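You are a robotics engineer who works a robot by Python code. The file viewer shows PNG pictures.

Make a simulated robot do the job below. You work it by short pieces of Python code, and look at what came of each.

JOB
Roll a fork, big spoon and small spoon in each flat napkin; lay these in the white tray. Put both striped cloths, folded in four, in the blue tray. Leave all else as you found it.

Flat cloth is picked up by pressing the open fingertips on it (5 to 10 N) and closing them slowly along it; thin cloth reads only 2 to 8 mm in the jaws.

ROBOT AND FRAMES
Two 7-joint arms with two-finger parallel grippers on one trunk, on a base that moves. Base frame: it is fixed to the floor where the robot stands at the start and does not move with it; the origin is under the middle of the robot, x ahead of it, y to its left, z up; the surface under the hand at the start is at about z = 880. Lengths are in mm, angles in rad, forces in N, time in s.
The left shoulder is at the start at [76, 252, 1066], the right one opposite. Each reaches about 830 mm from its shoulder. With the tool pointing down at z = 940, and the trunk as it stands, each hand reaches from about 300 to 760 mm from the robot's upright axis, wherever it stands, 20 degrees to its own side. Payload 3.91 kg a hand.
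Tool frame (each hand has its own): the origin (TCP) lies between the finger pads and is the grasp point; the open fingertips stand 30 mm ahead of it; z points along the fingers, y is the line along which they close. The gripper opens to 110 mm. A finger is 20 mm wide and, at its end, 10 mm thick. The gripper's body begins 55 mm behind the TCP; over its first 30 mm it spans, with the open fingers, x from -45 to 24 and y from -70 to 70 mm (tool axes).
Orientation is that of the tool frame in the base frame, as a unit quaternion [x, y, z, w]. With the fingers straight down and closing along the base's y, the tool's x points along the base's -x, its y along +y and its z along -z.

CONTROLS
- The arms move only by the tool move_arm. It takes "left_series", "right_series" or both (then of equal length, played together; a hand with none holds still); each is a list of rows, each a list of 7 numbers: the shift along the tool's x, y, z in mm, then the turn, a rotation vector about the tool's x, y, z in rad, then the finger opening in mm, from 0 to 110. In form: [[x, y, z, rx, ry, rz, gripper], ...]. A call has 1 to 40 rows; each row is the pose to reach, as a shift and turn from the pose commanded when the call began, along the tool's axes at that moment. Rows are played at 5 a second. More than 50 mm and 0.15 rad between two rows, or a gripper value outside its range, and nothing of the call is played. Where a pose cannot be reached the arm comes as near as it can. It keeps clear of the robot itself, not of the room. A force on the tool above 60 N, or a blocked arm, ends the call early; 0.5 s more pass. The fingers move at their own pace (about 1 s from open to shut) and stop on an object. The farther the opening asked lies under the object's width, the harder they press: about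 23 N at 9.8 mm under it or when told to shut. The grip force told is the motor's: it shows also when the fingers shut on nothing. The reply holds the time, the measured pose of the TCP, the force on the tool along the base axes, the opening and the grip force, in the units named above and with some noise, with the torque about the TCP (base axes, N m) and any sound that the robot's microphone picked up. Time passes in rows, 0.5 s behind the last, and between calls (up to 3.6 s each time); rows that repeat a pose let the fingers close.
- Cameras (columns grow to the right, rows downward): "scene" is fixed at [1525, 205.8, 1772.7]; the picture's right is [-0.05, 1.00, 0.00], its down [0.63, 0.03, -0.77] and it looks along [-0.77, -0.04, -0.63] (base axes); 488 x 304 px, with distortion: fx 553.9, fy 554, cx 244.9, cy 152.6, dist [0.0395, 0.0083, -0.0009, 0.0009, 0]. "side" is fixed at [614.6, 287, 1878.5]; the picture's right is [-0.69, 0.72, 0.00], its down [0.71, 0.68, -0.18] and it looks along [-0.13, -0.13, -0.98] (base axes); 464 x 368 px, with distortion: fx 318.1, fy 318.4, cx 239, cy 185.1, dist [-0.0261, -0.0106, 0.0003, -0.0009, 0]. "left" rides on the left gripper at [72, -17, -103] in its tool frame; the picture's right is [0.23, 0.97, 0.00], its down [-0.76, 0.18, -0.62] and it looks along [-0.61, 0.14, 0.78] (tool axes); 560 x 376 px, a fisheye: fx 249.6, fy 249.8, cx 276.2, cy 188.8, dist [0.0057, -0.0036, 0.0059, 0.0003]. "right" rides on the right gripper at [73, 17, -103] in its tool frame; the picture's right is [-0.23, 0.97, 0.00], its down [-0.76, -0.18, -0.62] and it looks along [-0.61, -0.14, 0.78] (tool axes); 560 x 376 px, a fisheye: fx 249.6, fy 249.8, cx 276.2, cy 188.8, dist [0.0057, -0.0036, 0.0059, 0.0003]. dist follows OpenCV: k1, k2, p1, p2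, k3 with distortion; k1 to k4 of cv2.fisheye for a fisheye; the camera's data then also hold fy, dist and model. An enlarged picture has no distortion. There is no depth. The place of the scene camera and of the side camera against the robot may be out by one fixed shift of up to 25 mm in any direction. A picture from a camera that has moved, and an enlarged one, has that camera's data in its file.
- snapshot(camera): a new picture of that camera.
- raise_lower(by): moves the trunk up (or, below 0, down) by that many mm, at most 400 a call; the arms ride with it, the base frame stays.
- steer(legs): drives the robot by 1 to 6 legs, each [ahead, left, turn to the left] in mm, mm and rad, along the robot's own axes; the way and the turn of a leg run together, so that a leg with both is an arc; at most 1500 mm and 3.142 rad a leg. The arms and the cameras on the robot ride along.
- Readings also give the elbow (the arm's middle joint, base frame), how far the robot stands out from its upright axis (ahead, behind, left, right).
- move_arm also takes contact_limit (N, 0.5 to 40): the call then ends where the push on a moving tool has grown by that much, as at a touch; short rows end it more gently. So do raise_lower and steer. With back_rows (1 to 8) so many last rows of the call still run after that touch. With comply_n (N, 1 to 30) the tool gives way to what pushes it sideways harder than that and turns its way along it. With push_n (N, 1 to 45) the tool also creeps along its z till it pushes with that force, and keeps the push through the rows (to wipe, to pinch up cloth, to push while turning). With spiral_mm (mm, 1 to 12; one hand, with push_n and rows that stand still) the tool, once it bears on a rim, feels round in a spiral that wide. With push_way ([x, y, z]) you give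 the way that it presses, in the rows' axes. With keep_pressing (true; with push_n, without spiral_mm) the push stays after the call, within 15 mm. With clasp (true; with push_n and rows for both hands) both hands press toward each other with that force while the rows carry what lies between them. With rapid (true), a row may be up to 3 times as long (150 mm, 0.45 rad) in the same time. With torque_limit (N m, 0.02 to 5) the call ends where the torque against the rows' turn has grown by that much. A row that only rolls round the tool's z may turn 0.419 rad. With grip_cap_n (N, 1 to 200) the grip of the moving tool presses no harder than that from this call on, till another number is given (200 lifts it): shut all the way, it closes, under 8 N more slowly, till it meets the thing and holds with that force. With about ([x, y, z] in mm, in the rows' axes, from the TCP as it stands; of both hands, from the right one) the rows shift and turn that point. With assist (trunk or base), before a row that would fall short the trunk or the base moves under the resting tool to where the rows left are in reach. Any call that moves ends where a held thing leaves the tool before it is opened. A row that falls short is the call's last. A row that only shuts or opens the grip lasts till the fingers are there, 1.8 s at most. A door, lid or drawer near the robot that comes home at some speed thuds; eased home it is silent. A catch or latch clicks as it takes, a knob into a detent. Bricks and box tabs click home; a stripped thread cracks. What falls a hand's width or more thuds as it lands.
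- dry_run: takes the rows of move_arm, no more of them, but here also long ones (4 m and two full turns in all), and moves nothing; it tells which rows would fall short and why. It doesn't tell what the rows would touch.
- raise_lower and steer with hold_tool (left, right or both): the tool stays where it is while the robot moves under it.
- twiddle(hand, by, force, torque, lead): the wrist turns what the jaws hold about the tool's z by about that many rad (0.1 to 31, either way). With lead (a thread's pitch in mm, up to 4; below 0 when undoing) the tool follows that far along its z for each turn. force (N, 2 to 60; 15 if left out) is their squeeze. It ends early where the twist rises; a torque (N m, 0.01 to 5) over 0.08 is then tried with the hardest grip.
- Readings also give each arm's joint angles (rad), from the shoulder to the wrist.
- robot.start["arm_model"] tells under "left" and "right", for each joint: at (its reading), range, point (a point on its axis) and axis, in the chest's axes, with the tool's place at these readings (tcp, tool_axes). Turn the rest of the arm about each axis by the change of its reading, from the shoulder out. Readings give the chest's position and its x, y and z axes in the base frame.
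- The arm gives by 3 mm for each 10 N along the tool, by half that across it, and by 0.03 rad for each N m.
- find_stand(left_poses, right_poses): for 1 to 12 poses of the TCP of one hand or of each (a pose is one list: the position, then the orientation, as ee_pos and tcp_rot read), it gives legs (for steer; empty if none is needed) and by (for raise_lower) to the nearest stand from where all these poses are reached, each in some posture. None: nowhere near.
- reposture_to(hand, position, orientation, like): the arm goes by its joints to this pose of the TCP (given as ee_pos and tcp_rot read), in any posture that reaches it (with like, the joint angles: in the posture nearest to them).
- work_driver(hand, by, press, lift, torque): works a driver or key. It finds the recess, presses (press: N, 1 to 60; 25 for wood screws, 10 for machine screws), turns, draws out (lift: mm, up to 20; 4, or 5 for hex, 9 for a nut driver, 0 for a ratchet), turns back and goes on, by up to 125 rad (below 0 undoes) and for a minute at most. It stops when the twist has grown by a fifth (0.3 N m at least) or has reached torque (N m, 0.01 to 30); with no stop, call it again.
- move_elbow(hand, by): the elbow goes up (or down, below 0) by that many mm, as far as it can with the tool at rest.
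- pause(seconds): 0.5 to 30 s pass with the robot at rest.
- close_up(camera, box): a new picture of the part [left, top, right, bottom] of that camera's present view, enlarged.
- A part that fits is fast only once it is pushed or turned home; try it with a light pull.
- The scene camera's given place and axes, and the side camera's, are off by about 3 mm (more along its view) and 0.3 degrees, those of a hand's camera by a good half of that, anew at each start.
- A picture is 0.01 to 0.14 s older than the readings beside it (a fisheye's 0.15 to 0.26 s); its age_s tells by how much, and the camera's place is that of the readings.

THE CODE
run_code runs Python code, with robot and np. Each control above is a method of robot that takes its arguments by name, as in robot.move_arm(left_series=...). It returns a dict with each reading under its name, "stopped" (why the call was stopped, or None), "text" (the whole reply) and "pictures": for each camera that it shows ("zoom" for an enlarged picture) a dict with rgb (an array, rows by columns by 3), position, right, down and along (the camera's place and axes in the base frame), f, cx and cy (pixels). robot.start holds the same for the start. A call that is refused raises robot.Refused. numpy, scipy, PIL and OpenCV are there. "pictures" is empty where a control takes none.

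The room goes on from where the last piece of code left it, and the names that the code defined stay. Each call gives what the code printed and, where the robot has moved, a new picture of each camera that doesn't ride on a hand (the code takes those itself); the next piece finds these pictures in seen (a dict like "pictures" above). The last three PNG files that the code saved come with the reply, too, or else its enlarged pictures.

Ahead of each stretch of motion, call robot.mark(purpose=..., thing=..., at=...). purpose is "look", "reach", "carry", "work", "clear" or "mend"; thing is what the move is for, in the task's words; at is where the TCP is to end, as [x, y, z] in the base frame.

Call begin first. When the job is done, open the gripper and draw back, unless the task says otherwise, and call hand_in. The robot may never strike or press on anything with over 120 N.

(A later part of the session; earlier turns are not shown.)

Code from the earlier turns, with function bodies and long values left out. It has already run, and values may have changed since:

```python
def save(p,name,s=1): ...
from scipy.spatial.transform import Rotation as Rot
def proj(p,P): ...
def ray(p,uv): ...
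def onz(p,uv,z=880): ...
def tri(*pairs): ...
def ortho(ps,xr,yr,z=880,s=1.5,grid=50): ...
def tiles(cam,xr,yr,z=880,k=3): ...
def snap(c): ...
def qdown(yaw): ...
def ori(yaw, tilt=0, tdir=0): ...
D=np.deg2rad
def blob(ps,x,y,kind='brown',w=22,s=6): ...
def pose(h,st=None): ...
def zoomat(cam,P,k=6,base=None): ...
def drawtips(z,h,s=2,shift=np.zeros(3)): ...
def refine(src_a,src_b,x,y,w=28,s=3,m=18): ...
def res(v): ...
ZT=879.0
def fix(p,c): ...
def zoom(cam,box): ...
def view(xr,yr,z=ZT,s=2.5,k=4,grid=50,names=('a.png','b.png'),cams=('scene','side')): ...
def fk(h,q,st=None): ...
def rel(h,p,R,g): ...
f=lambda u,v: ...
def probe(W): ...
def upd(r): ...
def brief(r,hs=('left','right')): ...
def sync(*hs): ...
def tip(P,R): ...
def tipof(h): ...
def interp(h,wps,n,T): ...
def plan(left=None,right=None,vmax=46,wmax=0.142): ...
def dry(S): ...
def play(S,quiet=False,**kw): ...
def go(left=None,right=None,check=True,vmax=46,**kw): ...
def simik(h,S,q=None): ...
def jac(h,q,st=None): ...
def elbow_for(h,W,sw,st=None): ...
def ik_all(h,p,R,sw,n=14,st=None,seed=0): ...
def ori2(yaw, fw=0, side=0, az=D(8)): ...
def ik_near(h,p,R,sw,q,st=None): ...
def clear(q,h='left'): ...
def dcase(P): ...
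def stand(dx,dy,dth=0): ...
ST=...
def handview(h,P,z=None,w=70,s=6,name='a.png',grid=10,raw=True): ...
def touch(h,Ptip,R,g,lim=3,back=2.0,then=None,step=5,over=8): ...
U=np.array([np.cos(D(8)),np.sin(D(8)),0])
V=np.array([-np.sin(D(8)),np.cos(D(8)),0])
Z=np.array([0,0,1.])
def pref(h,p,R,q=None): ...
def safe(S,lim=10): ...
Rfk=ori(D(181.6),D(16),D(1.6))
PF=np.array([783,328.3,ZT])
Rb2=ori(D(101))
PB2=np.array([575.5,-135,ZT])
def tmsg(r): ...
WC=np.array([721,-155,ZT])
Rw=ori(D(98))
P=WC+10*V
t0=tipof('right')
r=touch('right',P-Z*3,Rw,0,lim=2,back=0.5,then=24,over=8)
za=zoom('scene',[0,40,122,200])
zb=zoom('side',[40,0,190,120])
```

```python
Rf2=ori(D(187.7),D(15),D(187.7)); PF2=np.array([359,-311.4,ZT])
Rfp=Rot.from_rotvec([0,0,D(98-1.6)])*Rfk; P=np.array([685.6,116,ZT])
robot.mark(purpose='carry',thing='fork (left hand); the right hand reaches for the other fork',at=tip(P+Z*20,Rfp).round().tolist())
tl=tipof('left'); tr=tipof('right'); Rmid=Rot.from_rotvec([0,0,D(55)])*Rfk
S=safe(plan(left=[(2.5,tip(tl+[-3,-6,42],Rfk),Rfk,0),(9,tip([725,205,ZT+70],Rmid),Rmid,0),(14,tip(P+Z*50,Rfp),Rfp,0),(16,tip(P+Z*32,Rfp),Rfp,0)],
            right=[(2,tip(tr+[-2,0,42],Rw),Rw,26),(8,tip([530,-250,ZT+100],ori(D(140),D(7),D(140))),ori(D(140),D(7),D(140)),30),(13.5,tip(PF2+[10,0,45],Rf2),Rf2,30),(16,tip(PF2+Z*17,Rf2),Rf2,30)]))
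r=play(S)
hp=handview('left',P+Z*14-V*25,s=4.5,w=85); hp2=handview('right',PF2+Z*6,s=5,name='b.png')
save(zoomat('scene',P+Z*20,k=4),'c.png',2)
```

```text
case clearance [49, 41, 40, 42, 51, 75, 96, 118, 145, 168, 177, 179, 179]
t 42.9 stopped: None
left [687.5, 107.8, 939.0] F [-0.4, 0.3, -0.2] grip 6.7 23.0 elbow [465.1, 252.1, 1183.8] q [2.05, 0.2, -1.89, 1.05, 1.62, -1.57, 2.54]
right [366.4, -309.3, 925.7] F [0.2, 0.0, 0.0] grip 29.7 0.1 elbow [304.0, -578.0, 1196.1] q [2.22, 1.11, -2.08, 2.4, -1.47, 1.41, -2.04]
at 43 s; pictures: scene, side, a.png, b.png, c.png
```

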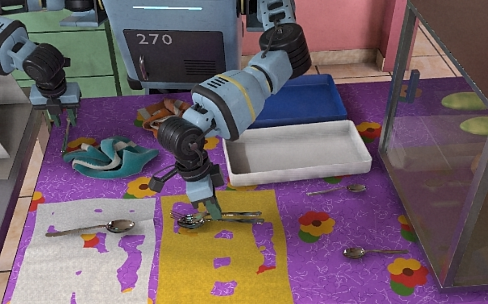

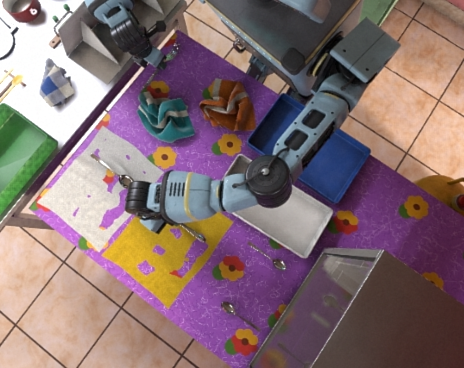

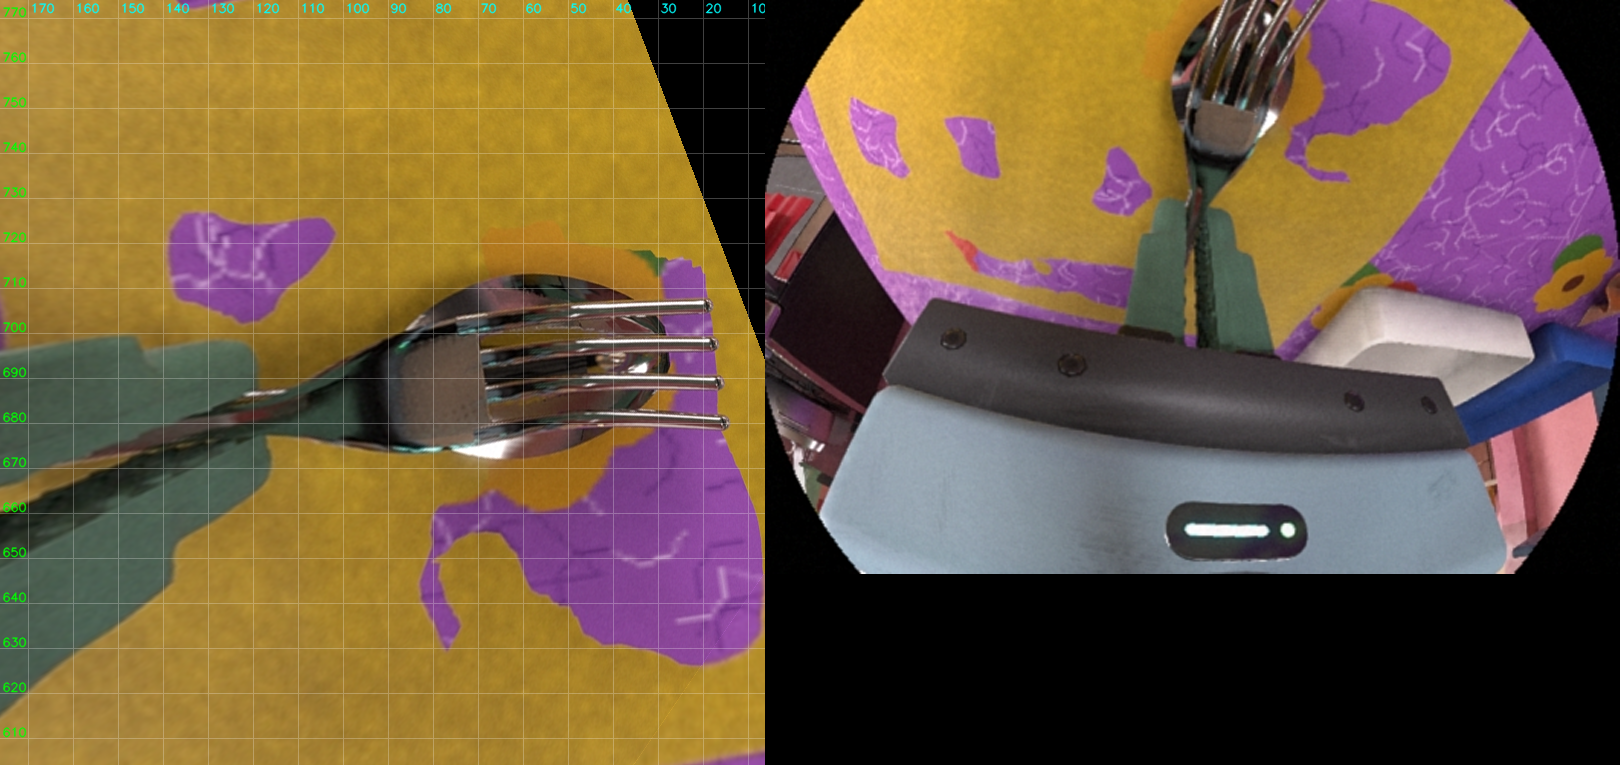

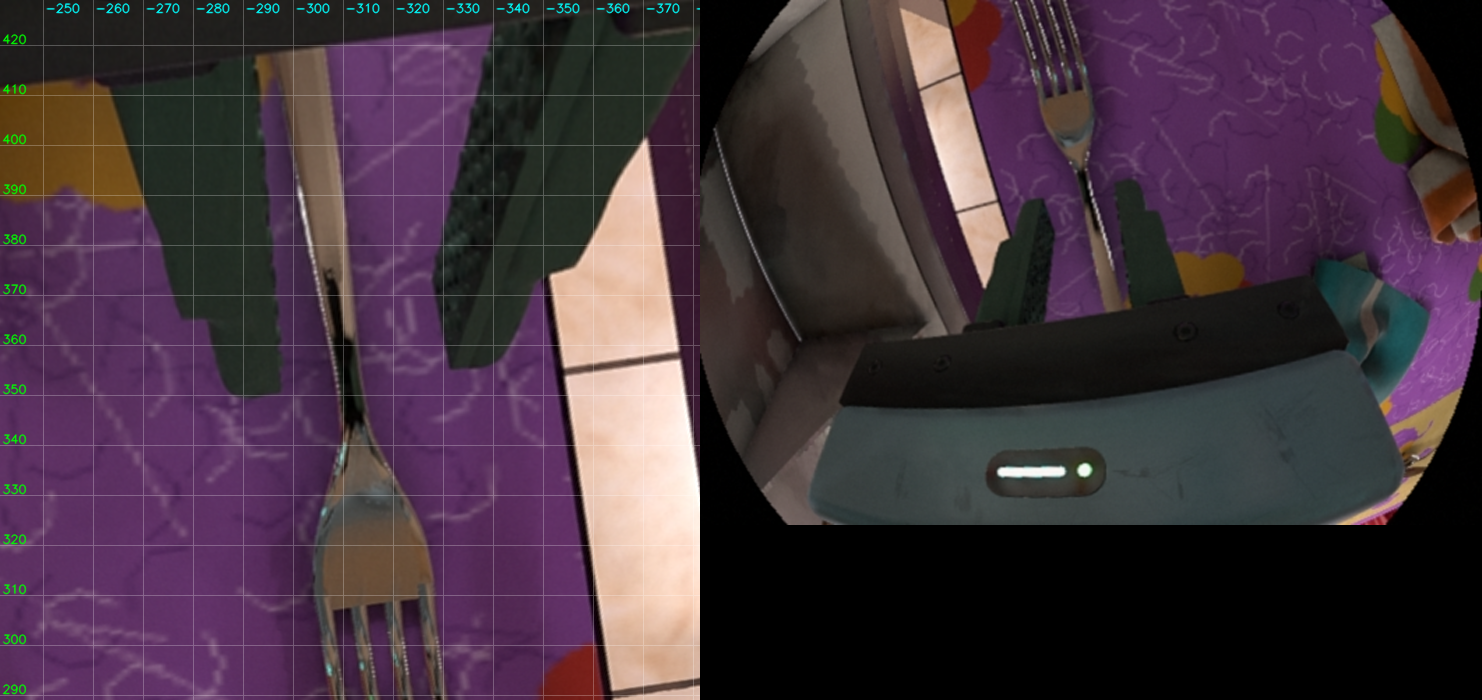

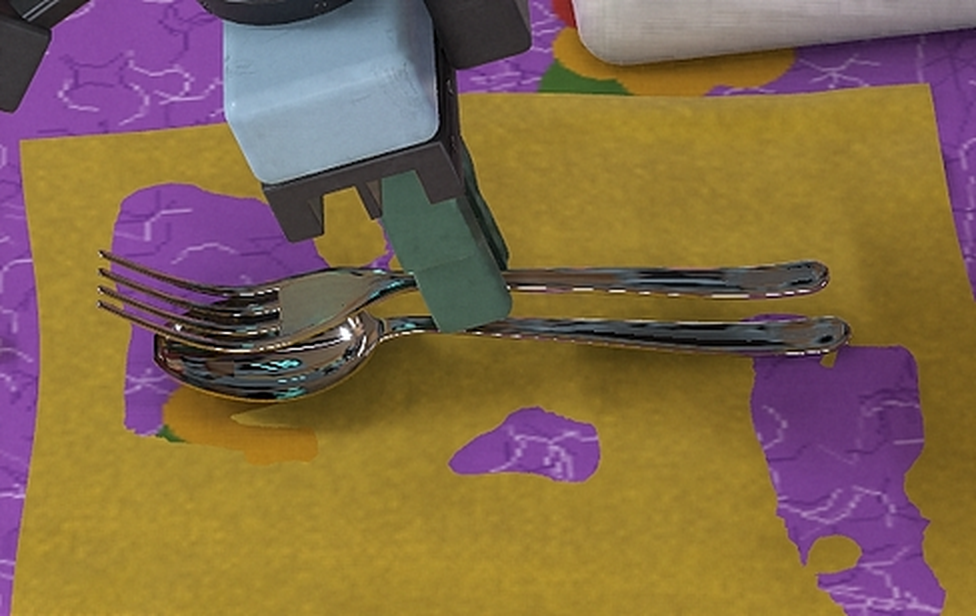

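```python
r=touch('left',P+Z*16,Rfp,0,lim=1.5,back=0.3,then=16,step=4,over=8); tmsg(r)
robot.mark(purpose='reach',thing='fork',at=tip(PF2,Rf2).round().tolist())
r=touch('right',[359.5,-310.6,ZT-3],Rf2,30,back=2.5,then=0); tmsg(r)
hp=handview('left',P+Z*14-V*25,s=4,w=85); hp2=handview('right',PF2+Z*6,s=4,name='b.png')
save(zoomat('scene',P+Z*20,k=4),'c.png',2)
```

```text
t 45.4 stopped: None
left [687.8, 107.9, 925.2] F [-0.4, 0.4, 0.1] grip 16.6 0.1 elbow [465.1, 251.0, 1174.9] q [2.02, 0.2, -1.88, 1.04, 1.6, -1.56, 2.54]
tip [686.8 116.2 896.4]
['a touch in row 5; it went on from row 7']
t 48.0 stopped: None
right [366.8, -308.4, 911.4] F [0.1, -0.3, 0.4] grip 6.7 22.4 elbow [308.0, -576.0, 1189.9] q [2.18, 1.1, -2.09, 2.39, -1.51, 1.38, -2.04]
tip [ 359.1 -309.4  882.4]
['a touch in row 6; it went on from row 8', 'the right forearm leant on something, up to 5 N']
at 48 s; pictures: scene, side, a.png, b.png, c.png
```

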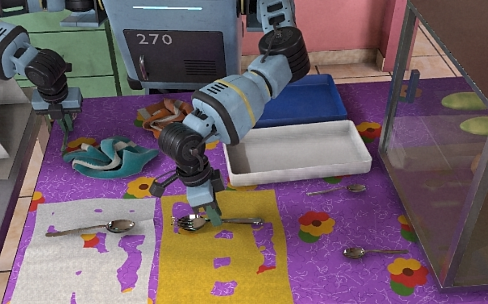

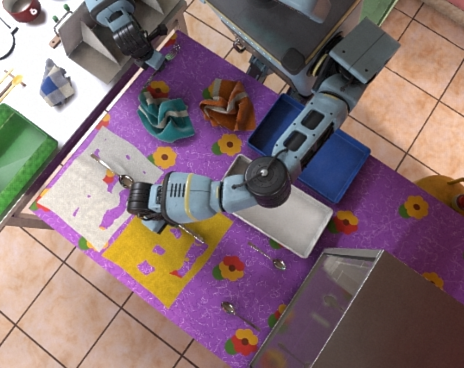

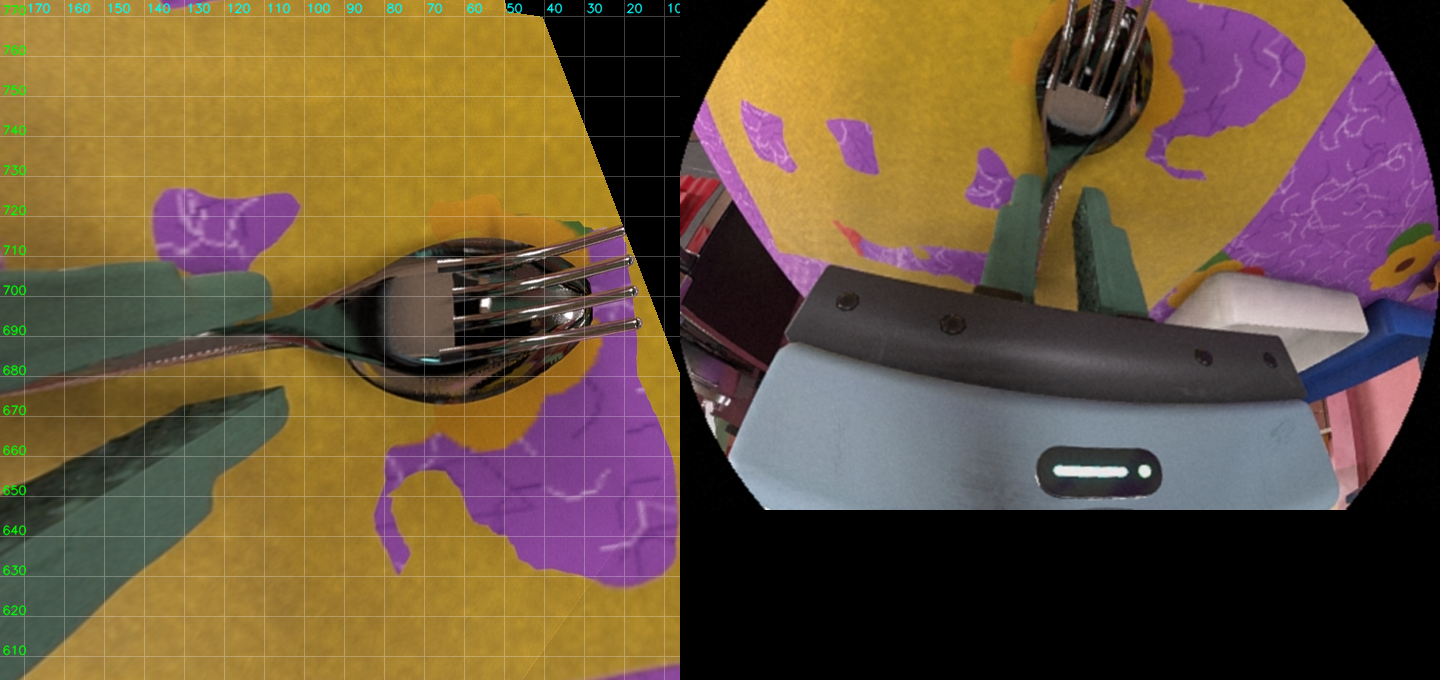

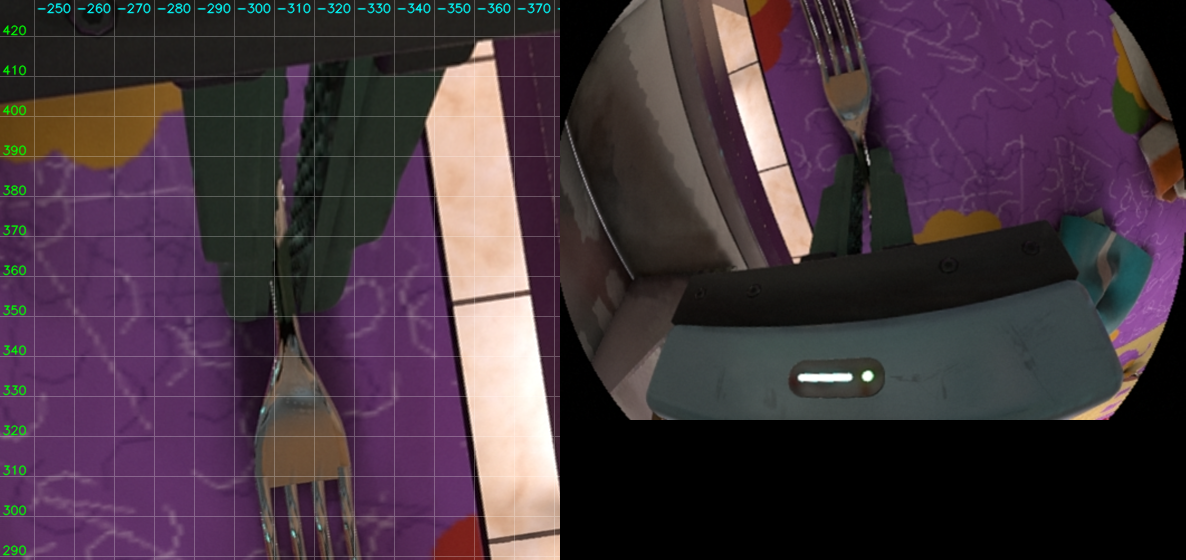

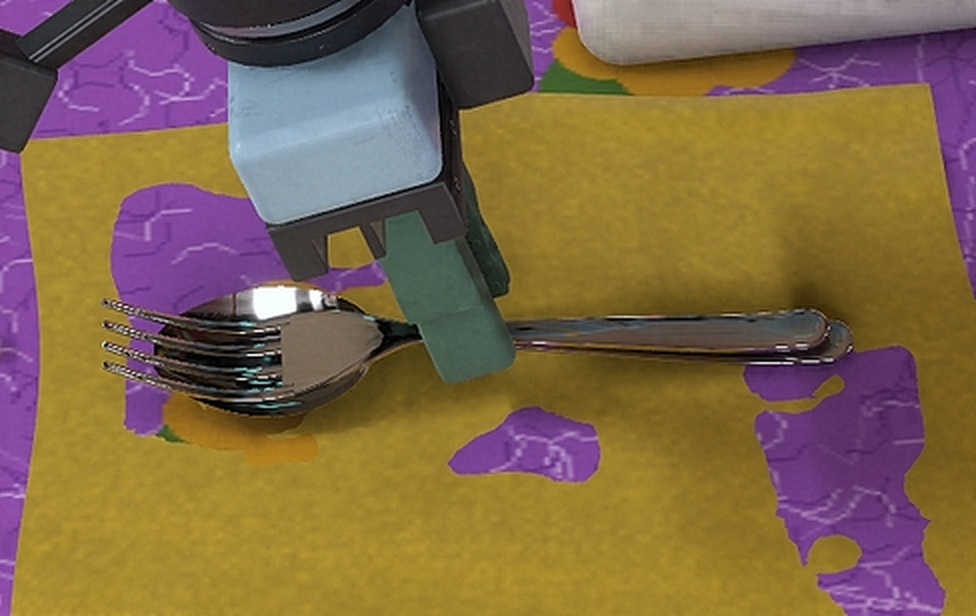

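```python
za=zoom('scene',[0,0,160,150]); zb=zoom('side',[60,0,200,110])
save(za,'a.png',2.2); save(zb,'b.png',2.2)
zr=zoom('right',[0,0,280,376]); save(zr,'c.png',2)
print(r['text'])
```

```text
time_s: 48.0
left_ee_pos: [687.8, 107.9, 925.4]
left_tcp_rot: [0.748, -0.649, -0.104, -0.094]
left_wrist_force: [-0.4, 0.2, -0.1]
left_torque: [-0.02, -0.06, -0.03]
left_grip_width: 16.6
left_grasp_force: 0.0
left_joint angles: [2.025, 0.199, -1.885, 1.037, 1.6, -1.559, 2.539]
left_elbow: [465.1, 251.0, 1174.9]
right_ee_pos: [366.8, -308.4, 911.4]
right_tcp_rot: [-0.065, 0.989, -0.008, -0.13]
right_wrist_force: [0.1, -0.3, 0.4]
right_torque: [0.04, 0.01, 0.0]
right_grip_width: 6.7
right_grasp_force: 22.4
right_joint angles: [2.183, 1.1, -2.089, 2.391, -1.513, 1.384, -2.035]
right_elbow: [308.0, -576.0, 1189.9]
right joints allow a turn about the tool's z of: [5.061, -0.873]
a touch in row 6; it went on from row 8
the right forearm leant on something, up to 5 N
trunk travel left (down, up): [-430.0, 84.0]
robot x, y, heading: [78.1, -39.2, 0.003]
stands out: [670.0, 280.0, 370.0, 610.0]
chest position: [115.3, -39.5, 1177.4]
chest axes: [[0.9173, 0.0017, -0.3982], [-0.0019, 1.0, 0.0], [0.3982, 0.0007, 0.9173]]
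at 48 s; pictures: a.png, b.png, c.png
```

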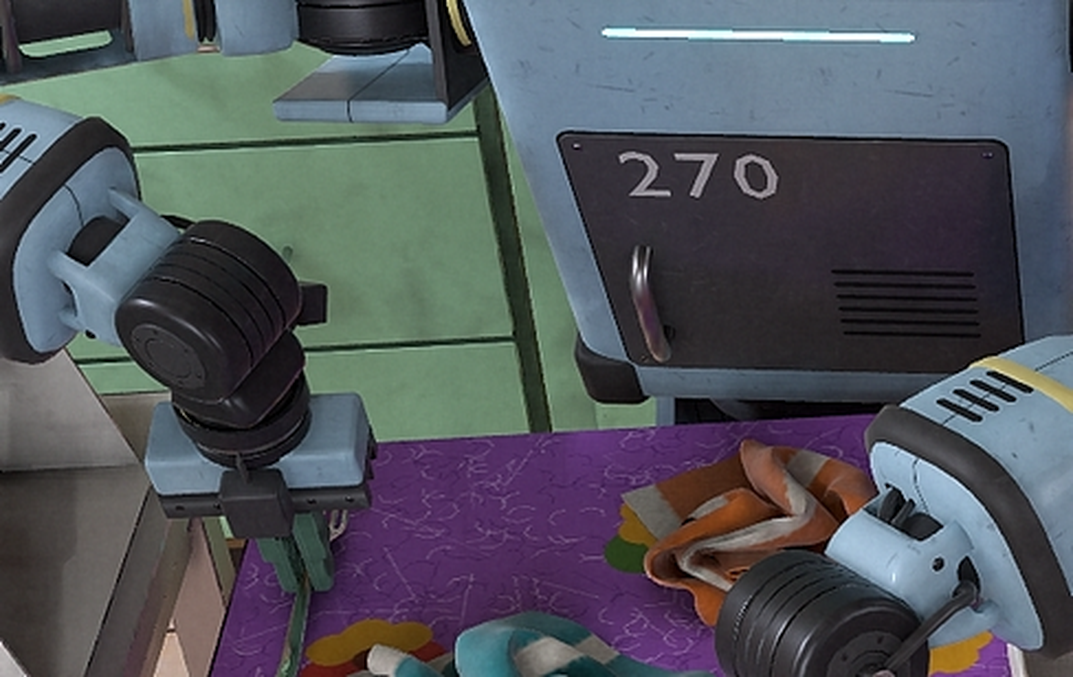

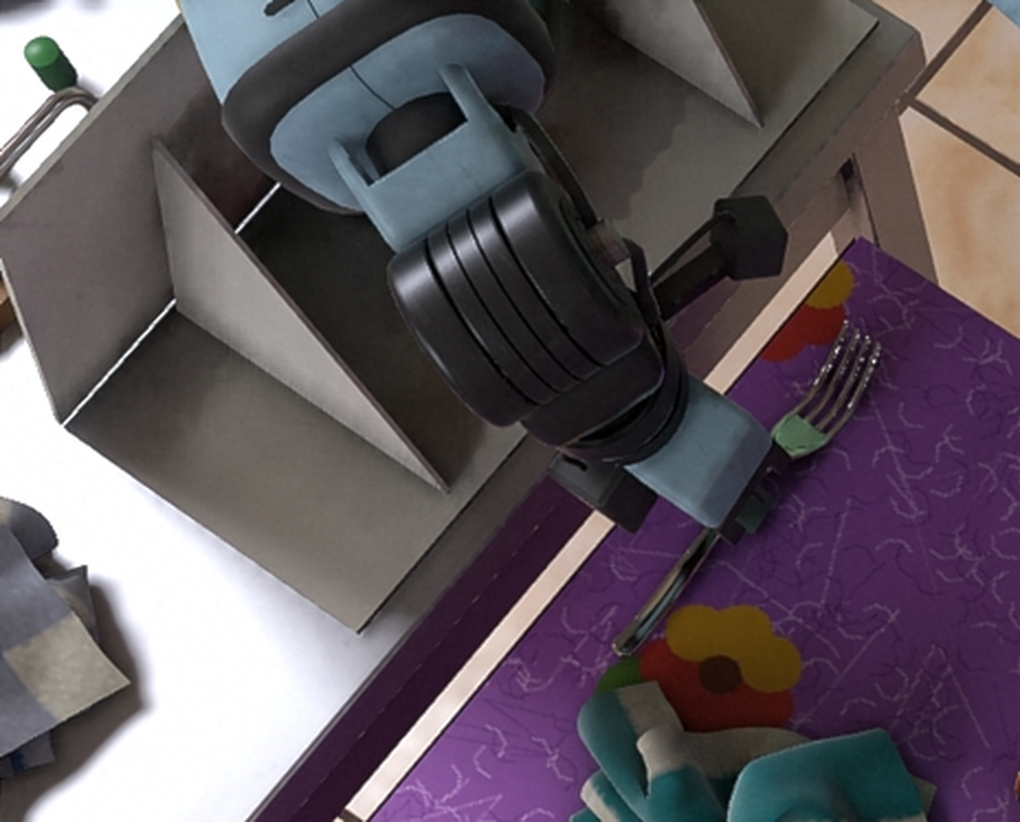

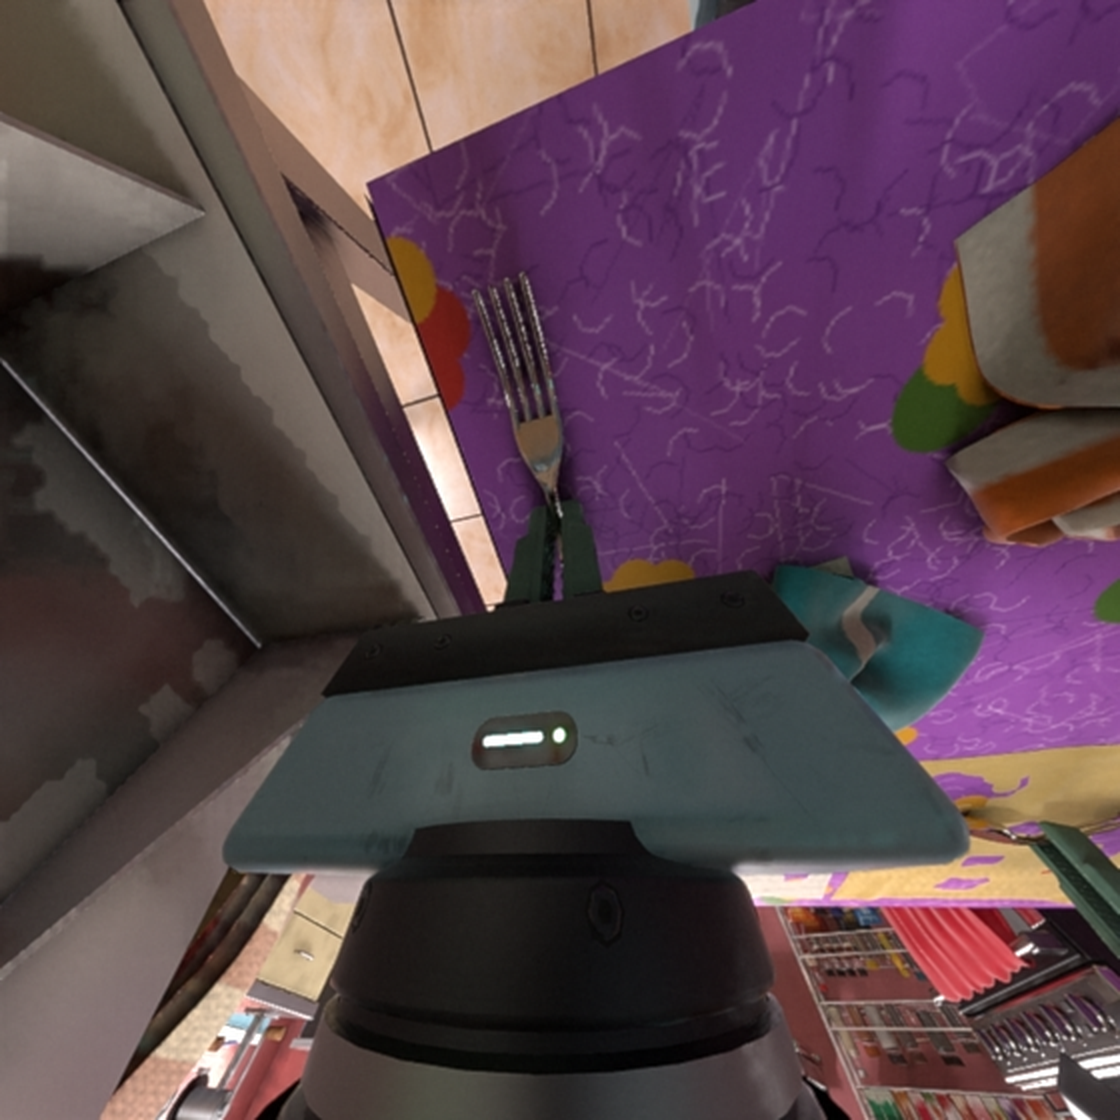

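```python
g=lambda u,v,s:(np.array([u,v])+.5)/s-.5
print('gusset tip',tri((zr,g(204,212,2)),(zb,g(760,126,2.2))))
J,e=tri((zr,g(259,645,2)),(zb,g(175,300,2.2))); print('junction',J,e)
for z in(1000,1050,1100,1150): print(z,onz(zb,g(153,138,2.2),z).round(),onz(zb,g(0,222,2.2),z).round(),onz(zb,g(185,10,2.2),z).round())
print('base corner',onz(zb,g(65,425,2.2),J[2]).round(),onz(zb,g(360,632,2.2),J[2]).round())
print(jac('right',ST['right_joint angles'])[2].round())
```

```text
gusset tip (array([ 199.27515305, -477.43860782,  850.11602541]), [array([-0.8,  0.9]), array([1.1, 0.3])])
junction [ 473.15734246 -621.36087144  846.20644447] [array([-1.,  0.]), array([0.3, 1.2])]
1000 [ 448. -552. 1000.] [ 521. -569. 1000.] [ 396. -591. 1000.]
1050 [ 457. -504. 1050.] [ 526. -520. 1050.] [ 408. -540. 1050.]
1100 [ 466. -456. 1100.] [ 531. -470. 1100.] [ 420. -490. 1100.]
1150 [ 476. -407. 1150.] [ 536. -421. 1150.] [ 433. -439. 1150.]
base corner [ 556. -610.  846.] [ 529. -419.  846.]
[[ 134. -221. 1169.]
 [ 134. -291. 1169.]
 [ 179. -380. 1179.]
 [ 308. -576. 1190.]
 [ 362. -495. 1156.]
 [ 416. -303. 1095.]
 [ 401. -304. 1042.]]
at 48 s; pictures: none, as the robot has not moved
```

```python
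_brief=brief
def brief(r,hs=('left','right')):
    _brief(r,hs); m=[k for k in r if k not in robot.start and 'allow' not in k]
    if m: print('   MSG',m)
V6=view((660,790),(-290,-20),z=ZT+12,s=4,k=6,grid=10,names=('c.png',),cams=('side',))
Rs2=ori2(D(277.5),D(12),D(20)); PS2=np.array([756,437,ZT])
Rf2p=Rot.from_rotvec([0,0,D(98-187.7)])*Rf2; PW=WC+3*V
robot.mark(purpose='carry',thing='fork (right hand); the left hand reaches for a small spoon',at=tip(PW+Z*15,Rf2p).round().tolist())
tl=tipof('left'); tr=tipof('right'); Rmid=Rot.from_rotvec([0,0,D(-45)])*Rf2
S=safe(plan(left=[(2,tip(tl-Rfp.apply([0,0,30]),Rfp),Rfp,20),(4,tip(tl+[10,40,55],Rfp),Rfp,24),(10,tip(PS2+[-8,-25,60],Rs2),Rs2,24),(13,tip(PS2+Z*28,Rs2),Rs2,24)],
            right=[(3,tip(tr+[5,3,65],Rf2),Rf2,0),(9,tip([560,-235,ZT+100],Rmid),Rmid,0),(15,tip(PW+Z*48-U*6,Rf2p),Rf2p,0),(17,tip(PW+Z*25,Rf2p),Rf2p,0)]))
r=play(S)
hp=handview('left',PS2+Z*14,s=5); hp2=handview('right',PW+Z*6+V*25,s=4.5,w=85,name='b.png')
```

```text
case clearance [183, 184, 153, 113, 70, 40, 36, 44, 46, 46, 46, 46]
t 52.6 stopped: None
left [750.8, 426.3, 936.2] F [-1.0, 0.6, 0.2] grip 24.1 0.0 elbow [421.0, 381.9, 1171.8] q [2.03, 0.61, -1.94, 0.84, 1.41, -1.28, 2.04]
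right [721.5, -160.0, 934.4] F [0.6, -0.4, -0.2] grip 6.7 23.4 elbow [462.1, -353.0, 1182.0] q [2.05, 0.27, -1.95, 0.91, -1.04, 1.22, -1.19]
at 53 s; pictures: scene, side, c.png, a.png, b.png
```

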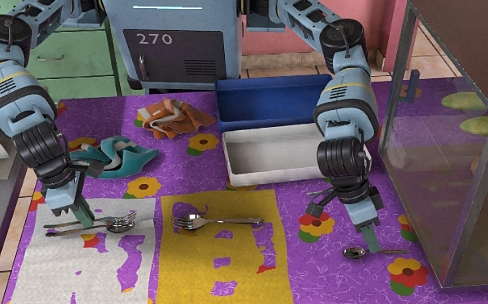

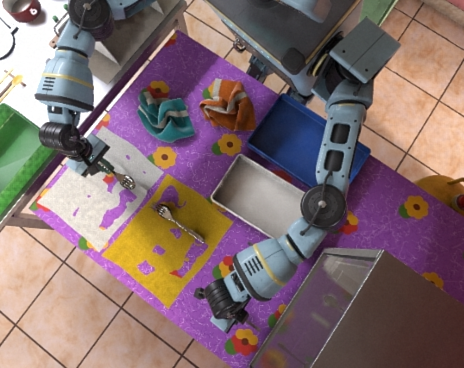

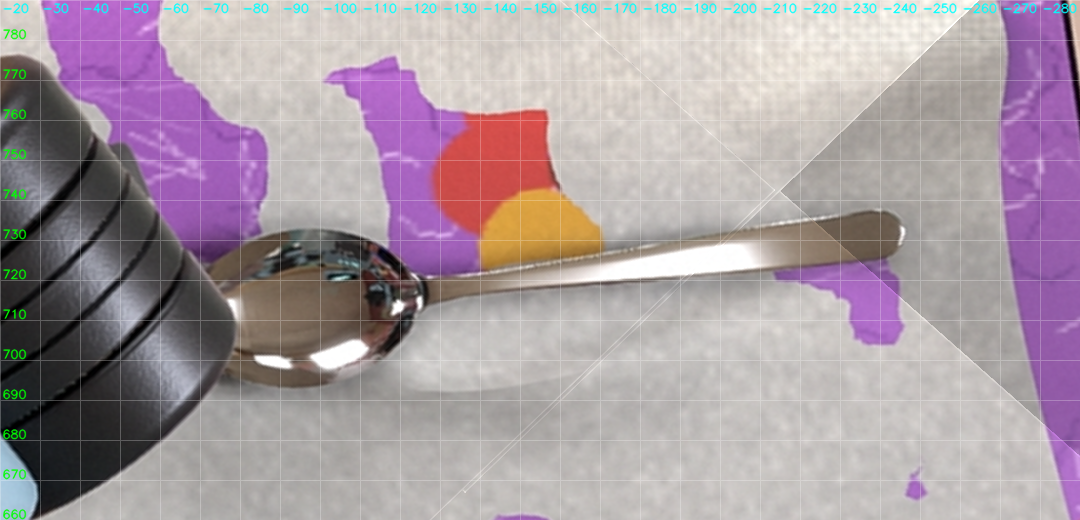

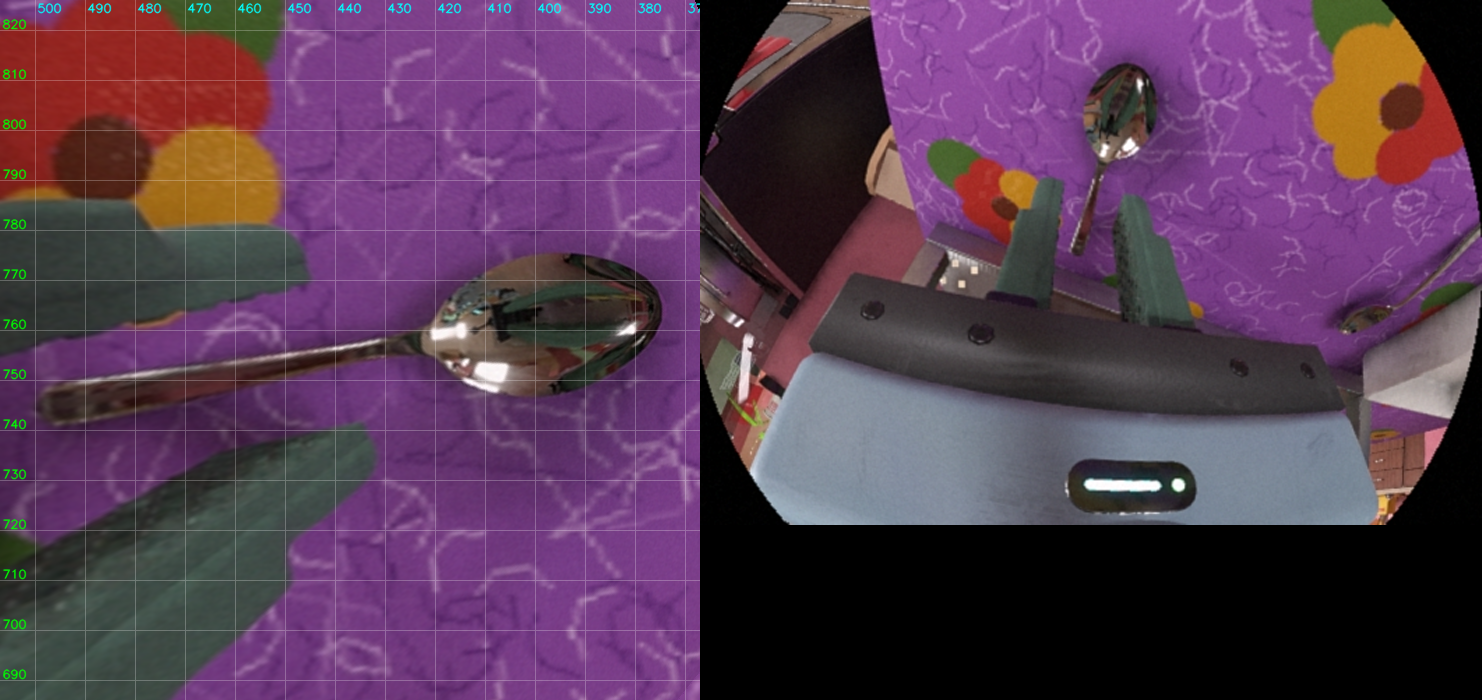

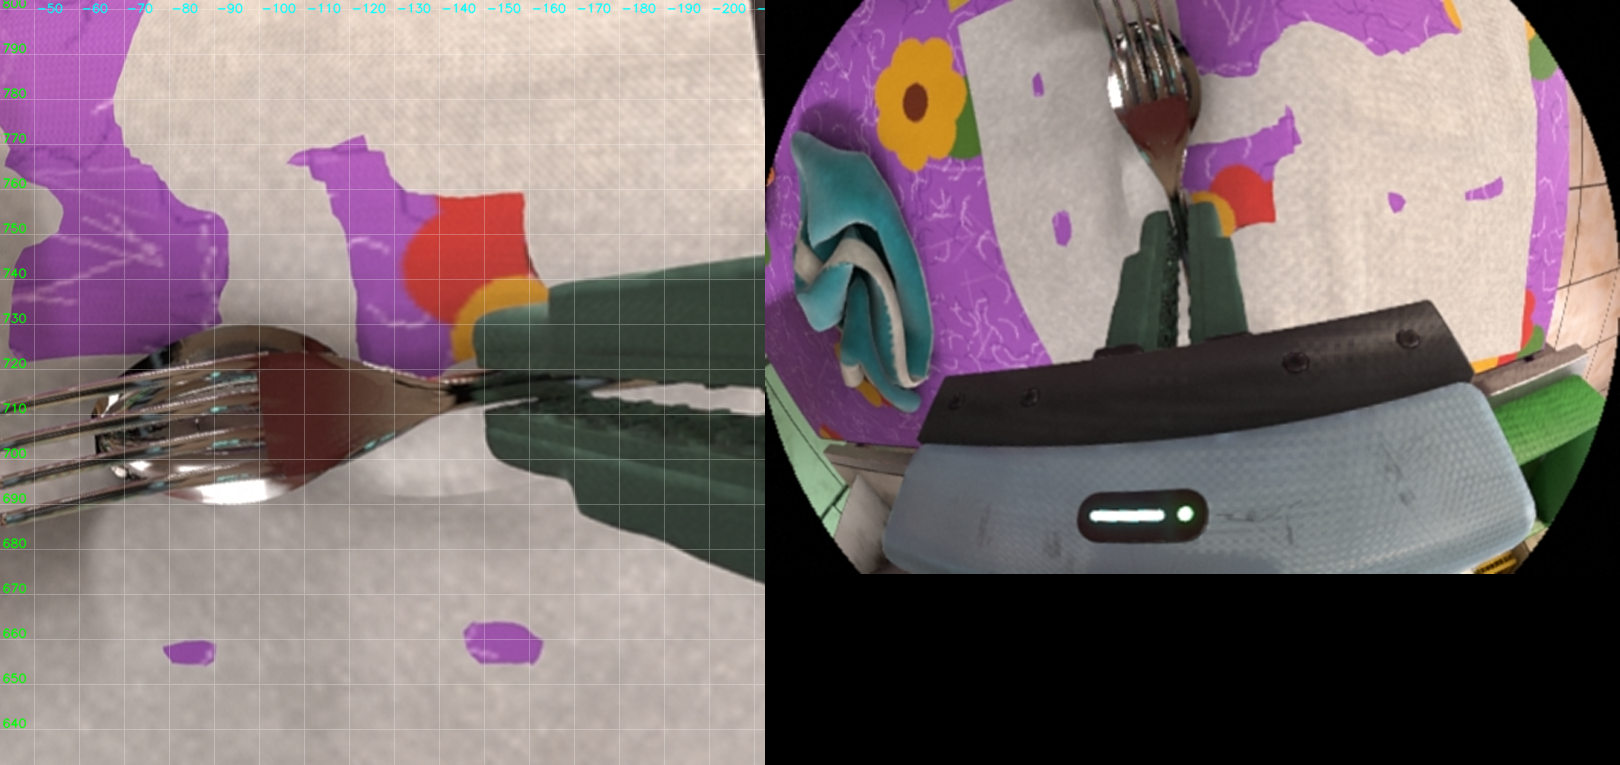

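```python
r=touch('right',[720,-152,ZT+9],Rf2p,0,lim=1.5,back=0.3,then=16,step=4,over=8)
robot.mark(purpose='reach',thing='small spoon',at=tip(PS2+Z*10,Rs2).round().tolist())
r=touch('left',[755.0,437,ZT+11],Rs2,22,lim=2.5,back=0.3,then=0)
hp=handview('left',PS2+Z*14,s=4); hp2=handview('right',PW+Z*6+V*25,s=4,w=85,name='b.png')
V7=view((640,750),(-20,250),z=ZT+15,s=4,k=6,grid=10,names=('c.png',),cams=('side',))
```

```text
t 55.3 stopped: None
right [721.7, -160.8, 919.6] F [0.5, -0.2, -0.2] grip 16.6 0.1 elbow [462.9, -351.0, 1172.8] q [2.02, 0.26, -1.95, 0.89, -1.05, 1.21, -1.2]
   MSG ['a touch in row 7; it went on from row 8']
tip [ 720.7 -153.   890.6]
t 58.1 stopped: None
left [751.2, 426.8, 916.3] F [-0.2, 0.1, 0.1] grip 4.7 23.2 elbow [423.2, 379.2, 1160.8] q [1.98, 0.6, -1.93, 0.81, 1.4, -1.25, 2.04]
   MSG ['a touch in row 7; it went on from row 8']
tip [755.8 437.9 888.8]
at 58 s; pictures: scene, side, a.png, b.png, c.png
```

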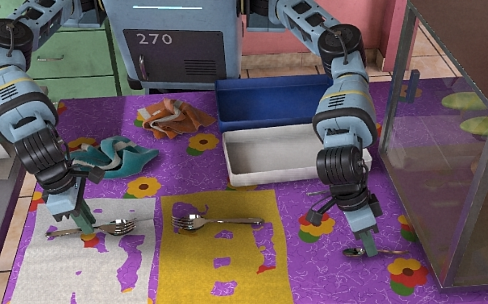

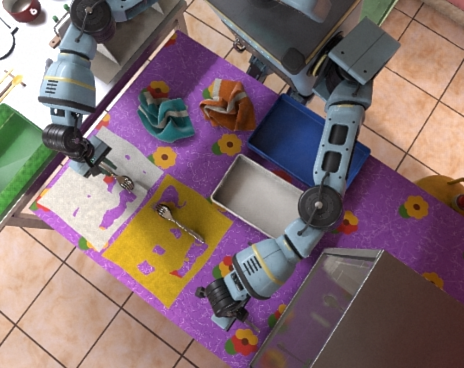

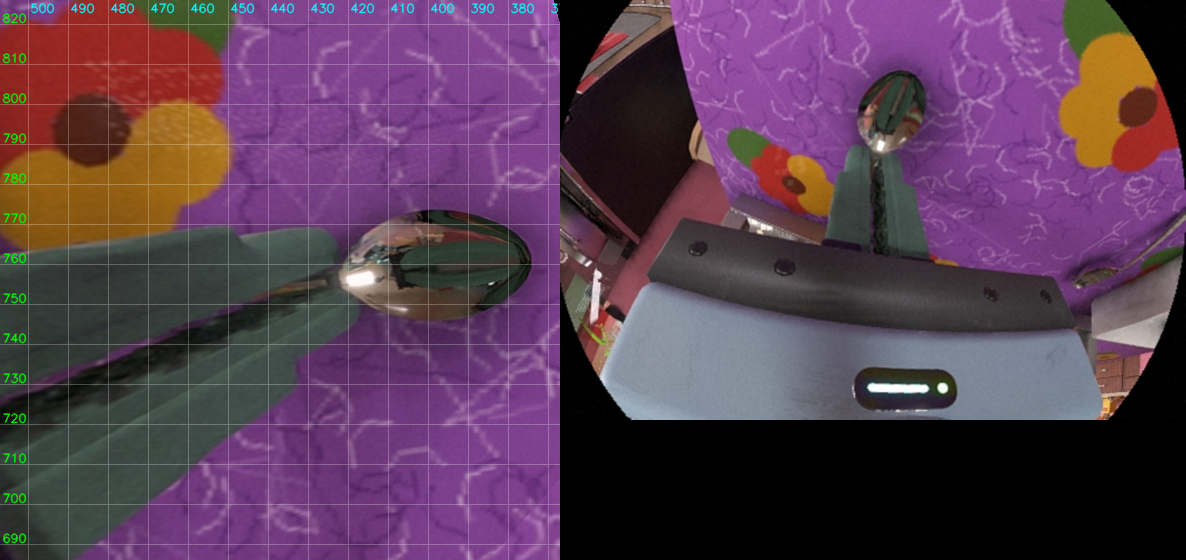

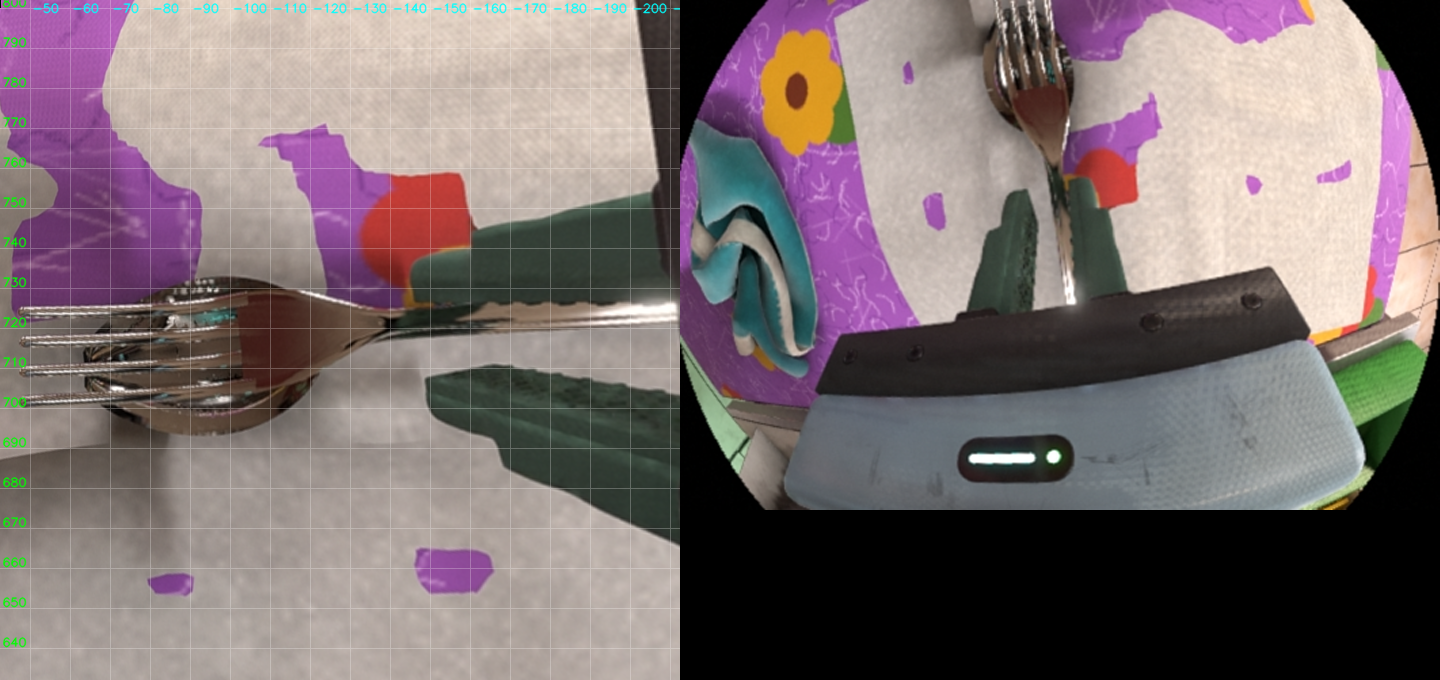

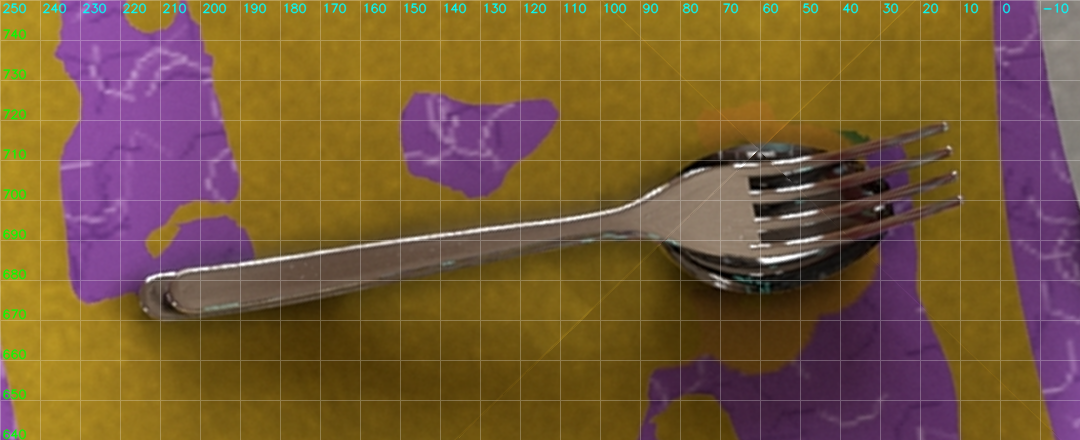

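```python
for bk,sd in((10,30),(15,30),(15,35),(18,32)):
    R=ori2(D(278.5),-D(bk),D(sd)); q=pref('left',tip([570,390,ZT+8],R),R); R2=Rot.from_rotvec([0,0,-np.pi])*R
    q2=pref('left',tip([704,-182,ZT+8],R2),R2,q*[1,1,1,1,1,1,0]); print(bk,sd,round(clear(q)),q.round(2),jac('left',q)[2][3].round(),q2.round(2))
P=np.array([690.5,99,ZT]); Rs2p=Rot.from_rotvec([0,0,D(1)])*Rs2
robot.mark(purpose='carry',thing='small spoon',at=tip(P+Z*28,Rs2p).round().tolist())
tl=tipof('left'); tr=tipof('right'); Rw=ori(D(98))
S=safe(plan(left=[(2.5,tip(tl+[-8,-15,42],Rs2),Rs2,0),(9,tip(P+[3,50,70],Rs2p),Rs2p,0),(12,tip(P+Z*42,Rs2p),Rs2p,0)],
            right=[(2,tip(tr-Rf2p.apply([0,0,30]),Rf2p),Rf2p,20),(7,tip([600,-300,ZT+95],Rw),Rw,45)]))
r=play(S)
hp=handview('left',P+Z*22-V*25,s=4.5,w=85)
save(zoomat('scene',P+Z*20,k=4),'c.png',2)
```

```text
10 30 3 [ 2.14  0.82 -2.1   1.55  1.46 -1.66  2.38] [ 378.  439. 1193.] [ 2.02 -0.14 -2.07  0.87  2.12 -0.69 -0.64]
15 30 4 [ 2.11  0.79 -2.08  1.46  1.51 -1.71  2.3 ] [ 386.  430. 1188.] [ 2.04 -0.11 -2.08  0.98  1.93 -0.61 -0.49]
15 35 7 [ 2.08  0.75 -2.07  1.47  1.45 -1.76  2.33] [ 393.  422. 1182.] [ 2.03 -0.07 -2.08  1.02  1.99 -0.51 -0.56]
18 32 8 [ 2.08  0.75 -2.06  1.41  1.51 -1.76  2.26] [ 394.  421. 1182.] [ 2.04 -0.08 -2.08  1.05  1.82 -0.54 -0.41]
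case clearance [45, 34, 34, 52, 99, 140, 169, 186, 186]
t 61.6 stopped: None
left [687.3, 87.0, 945.6] F [-0.7, 0.4, 0.1] grip 4.7 23.1 elbow [465.0, 245.9, 1187.8] q [2.06, 0.18, -1.88, 1.19, 1.42, -1.57, 2.77]
right [599.5, -299.8, 1003.1] F [0.6, 0.2, -0.2] grip 45.0 0.0 elbow [375.9, -501.9, 1265.0] q [2.41, 0.76, -2.11, 1.71, -1.29, 1.3, -0.88]
at 62 s; pictures: scene, side, a.png, c.png
```

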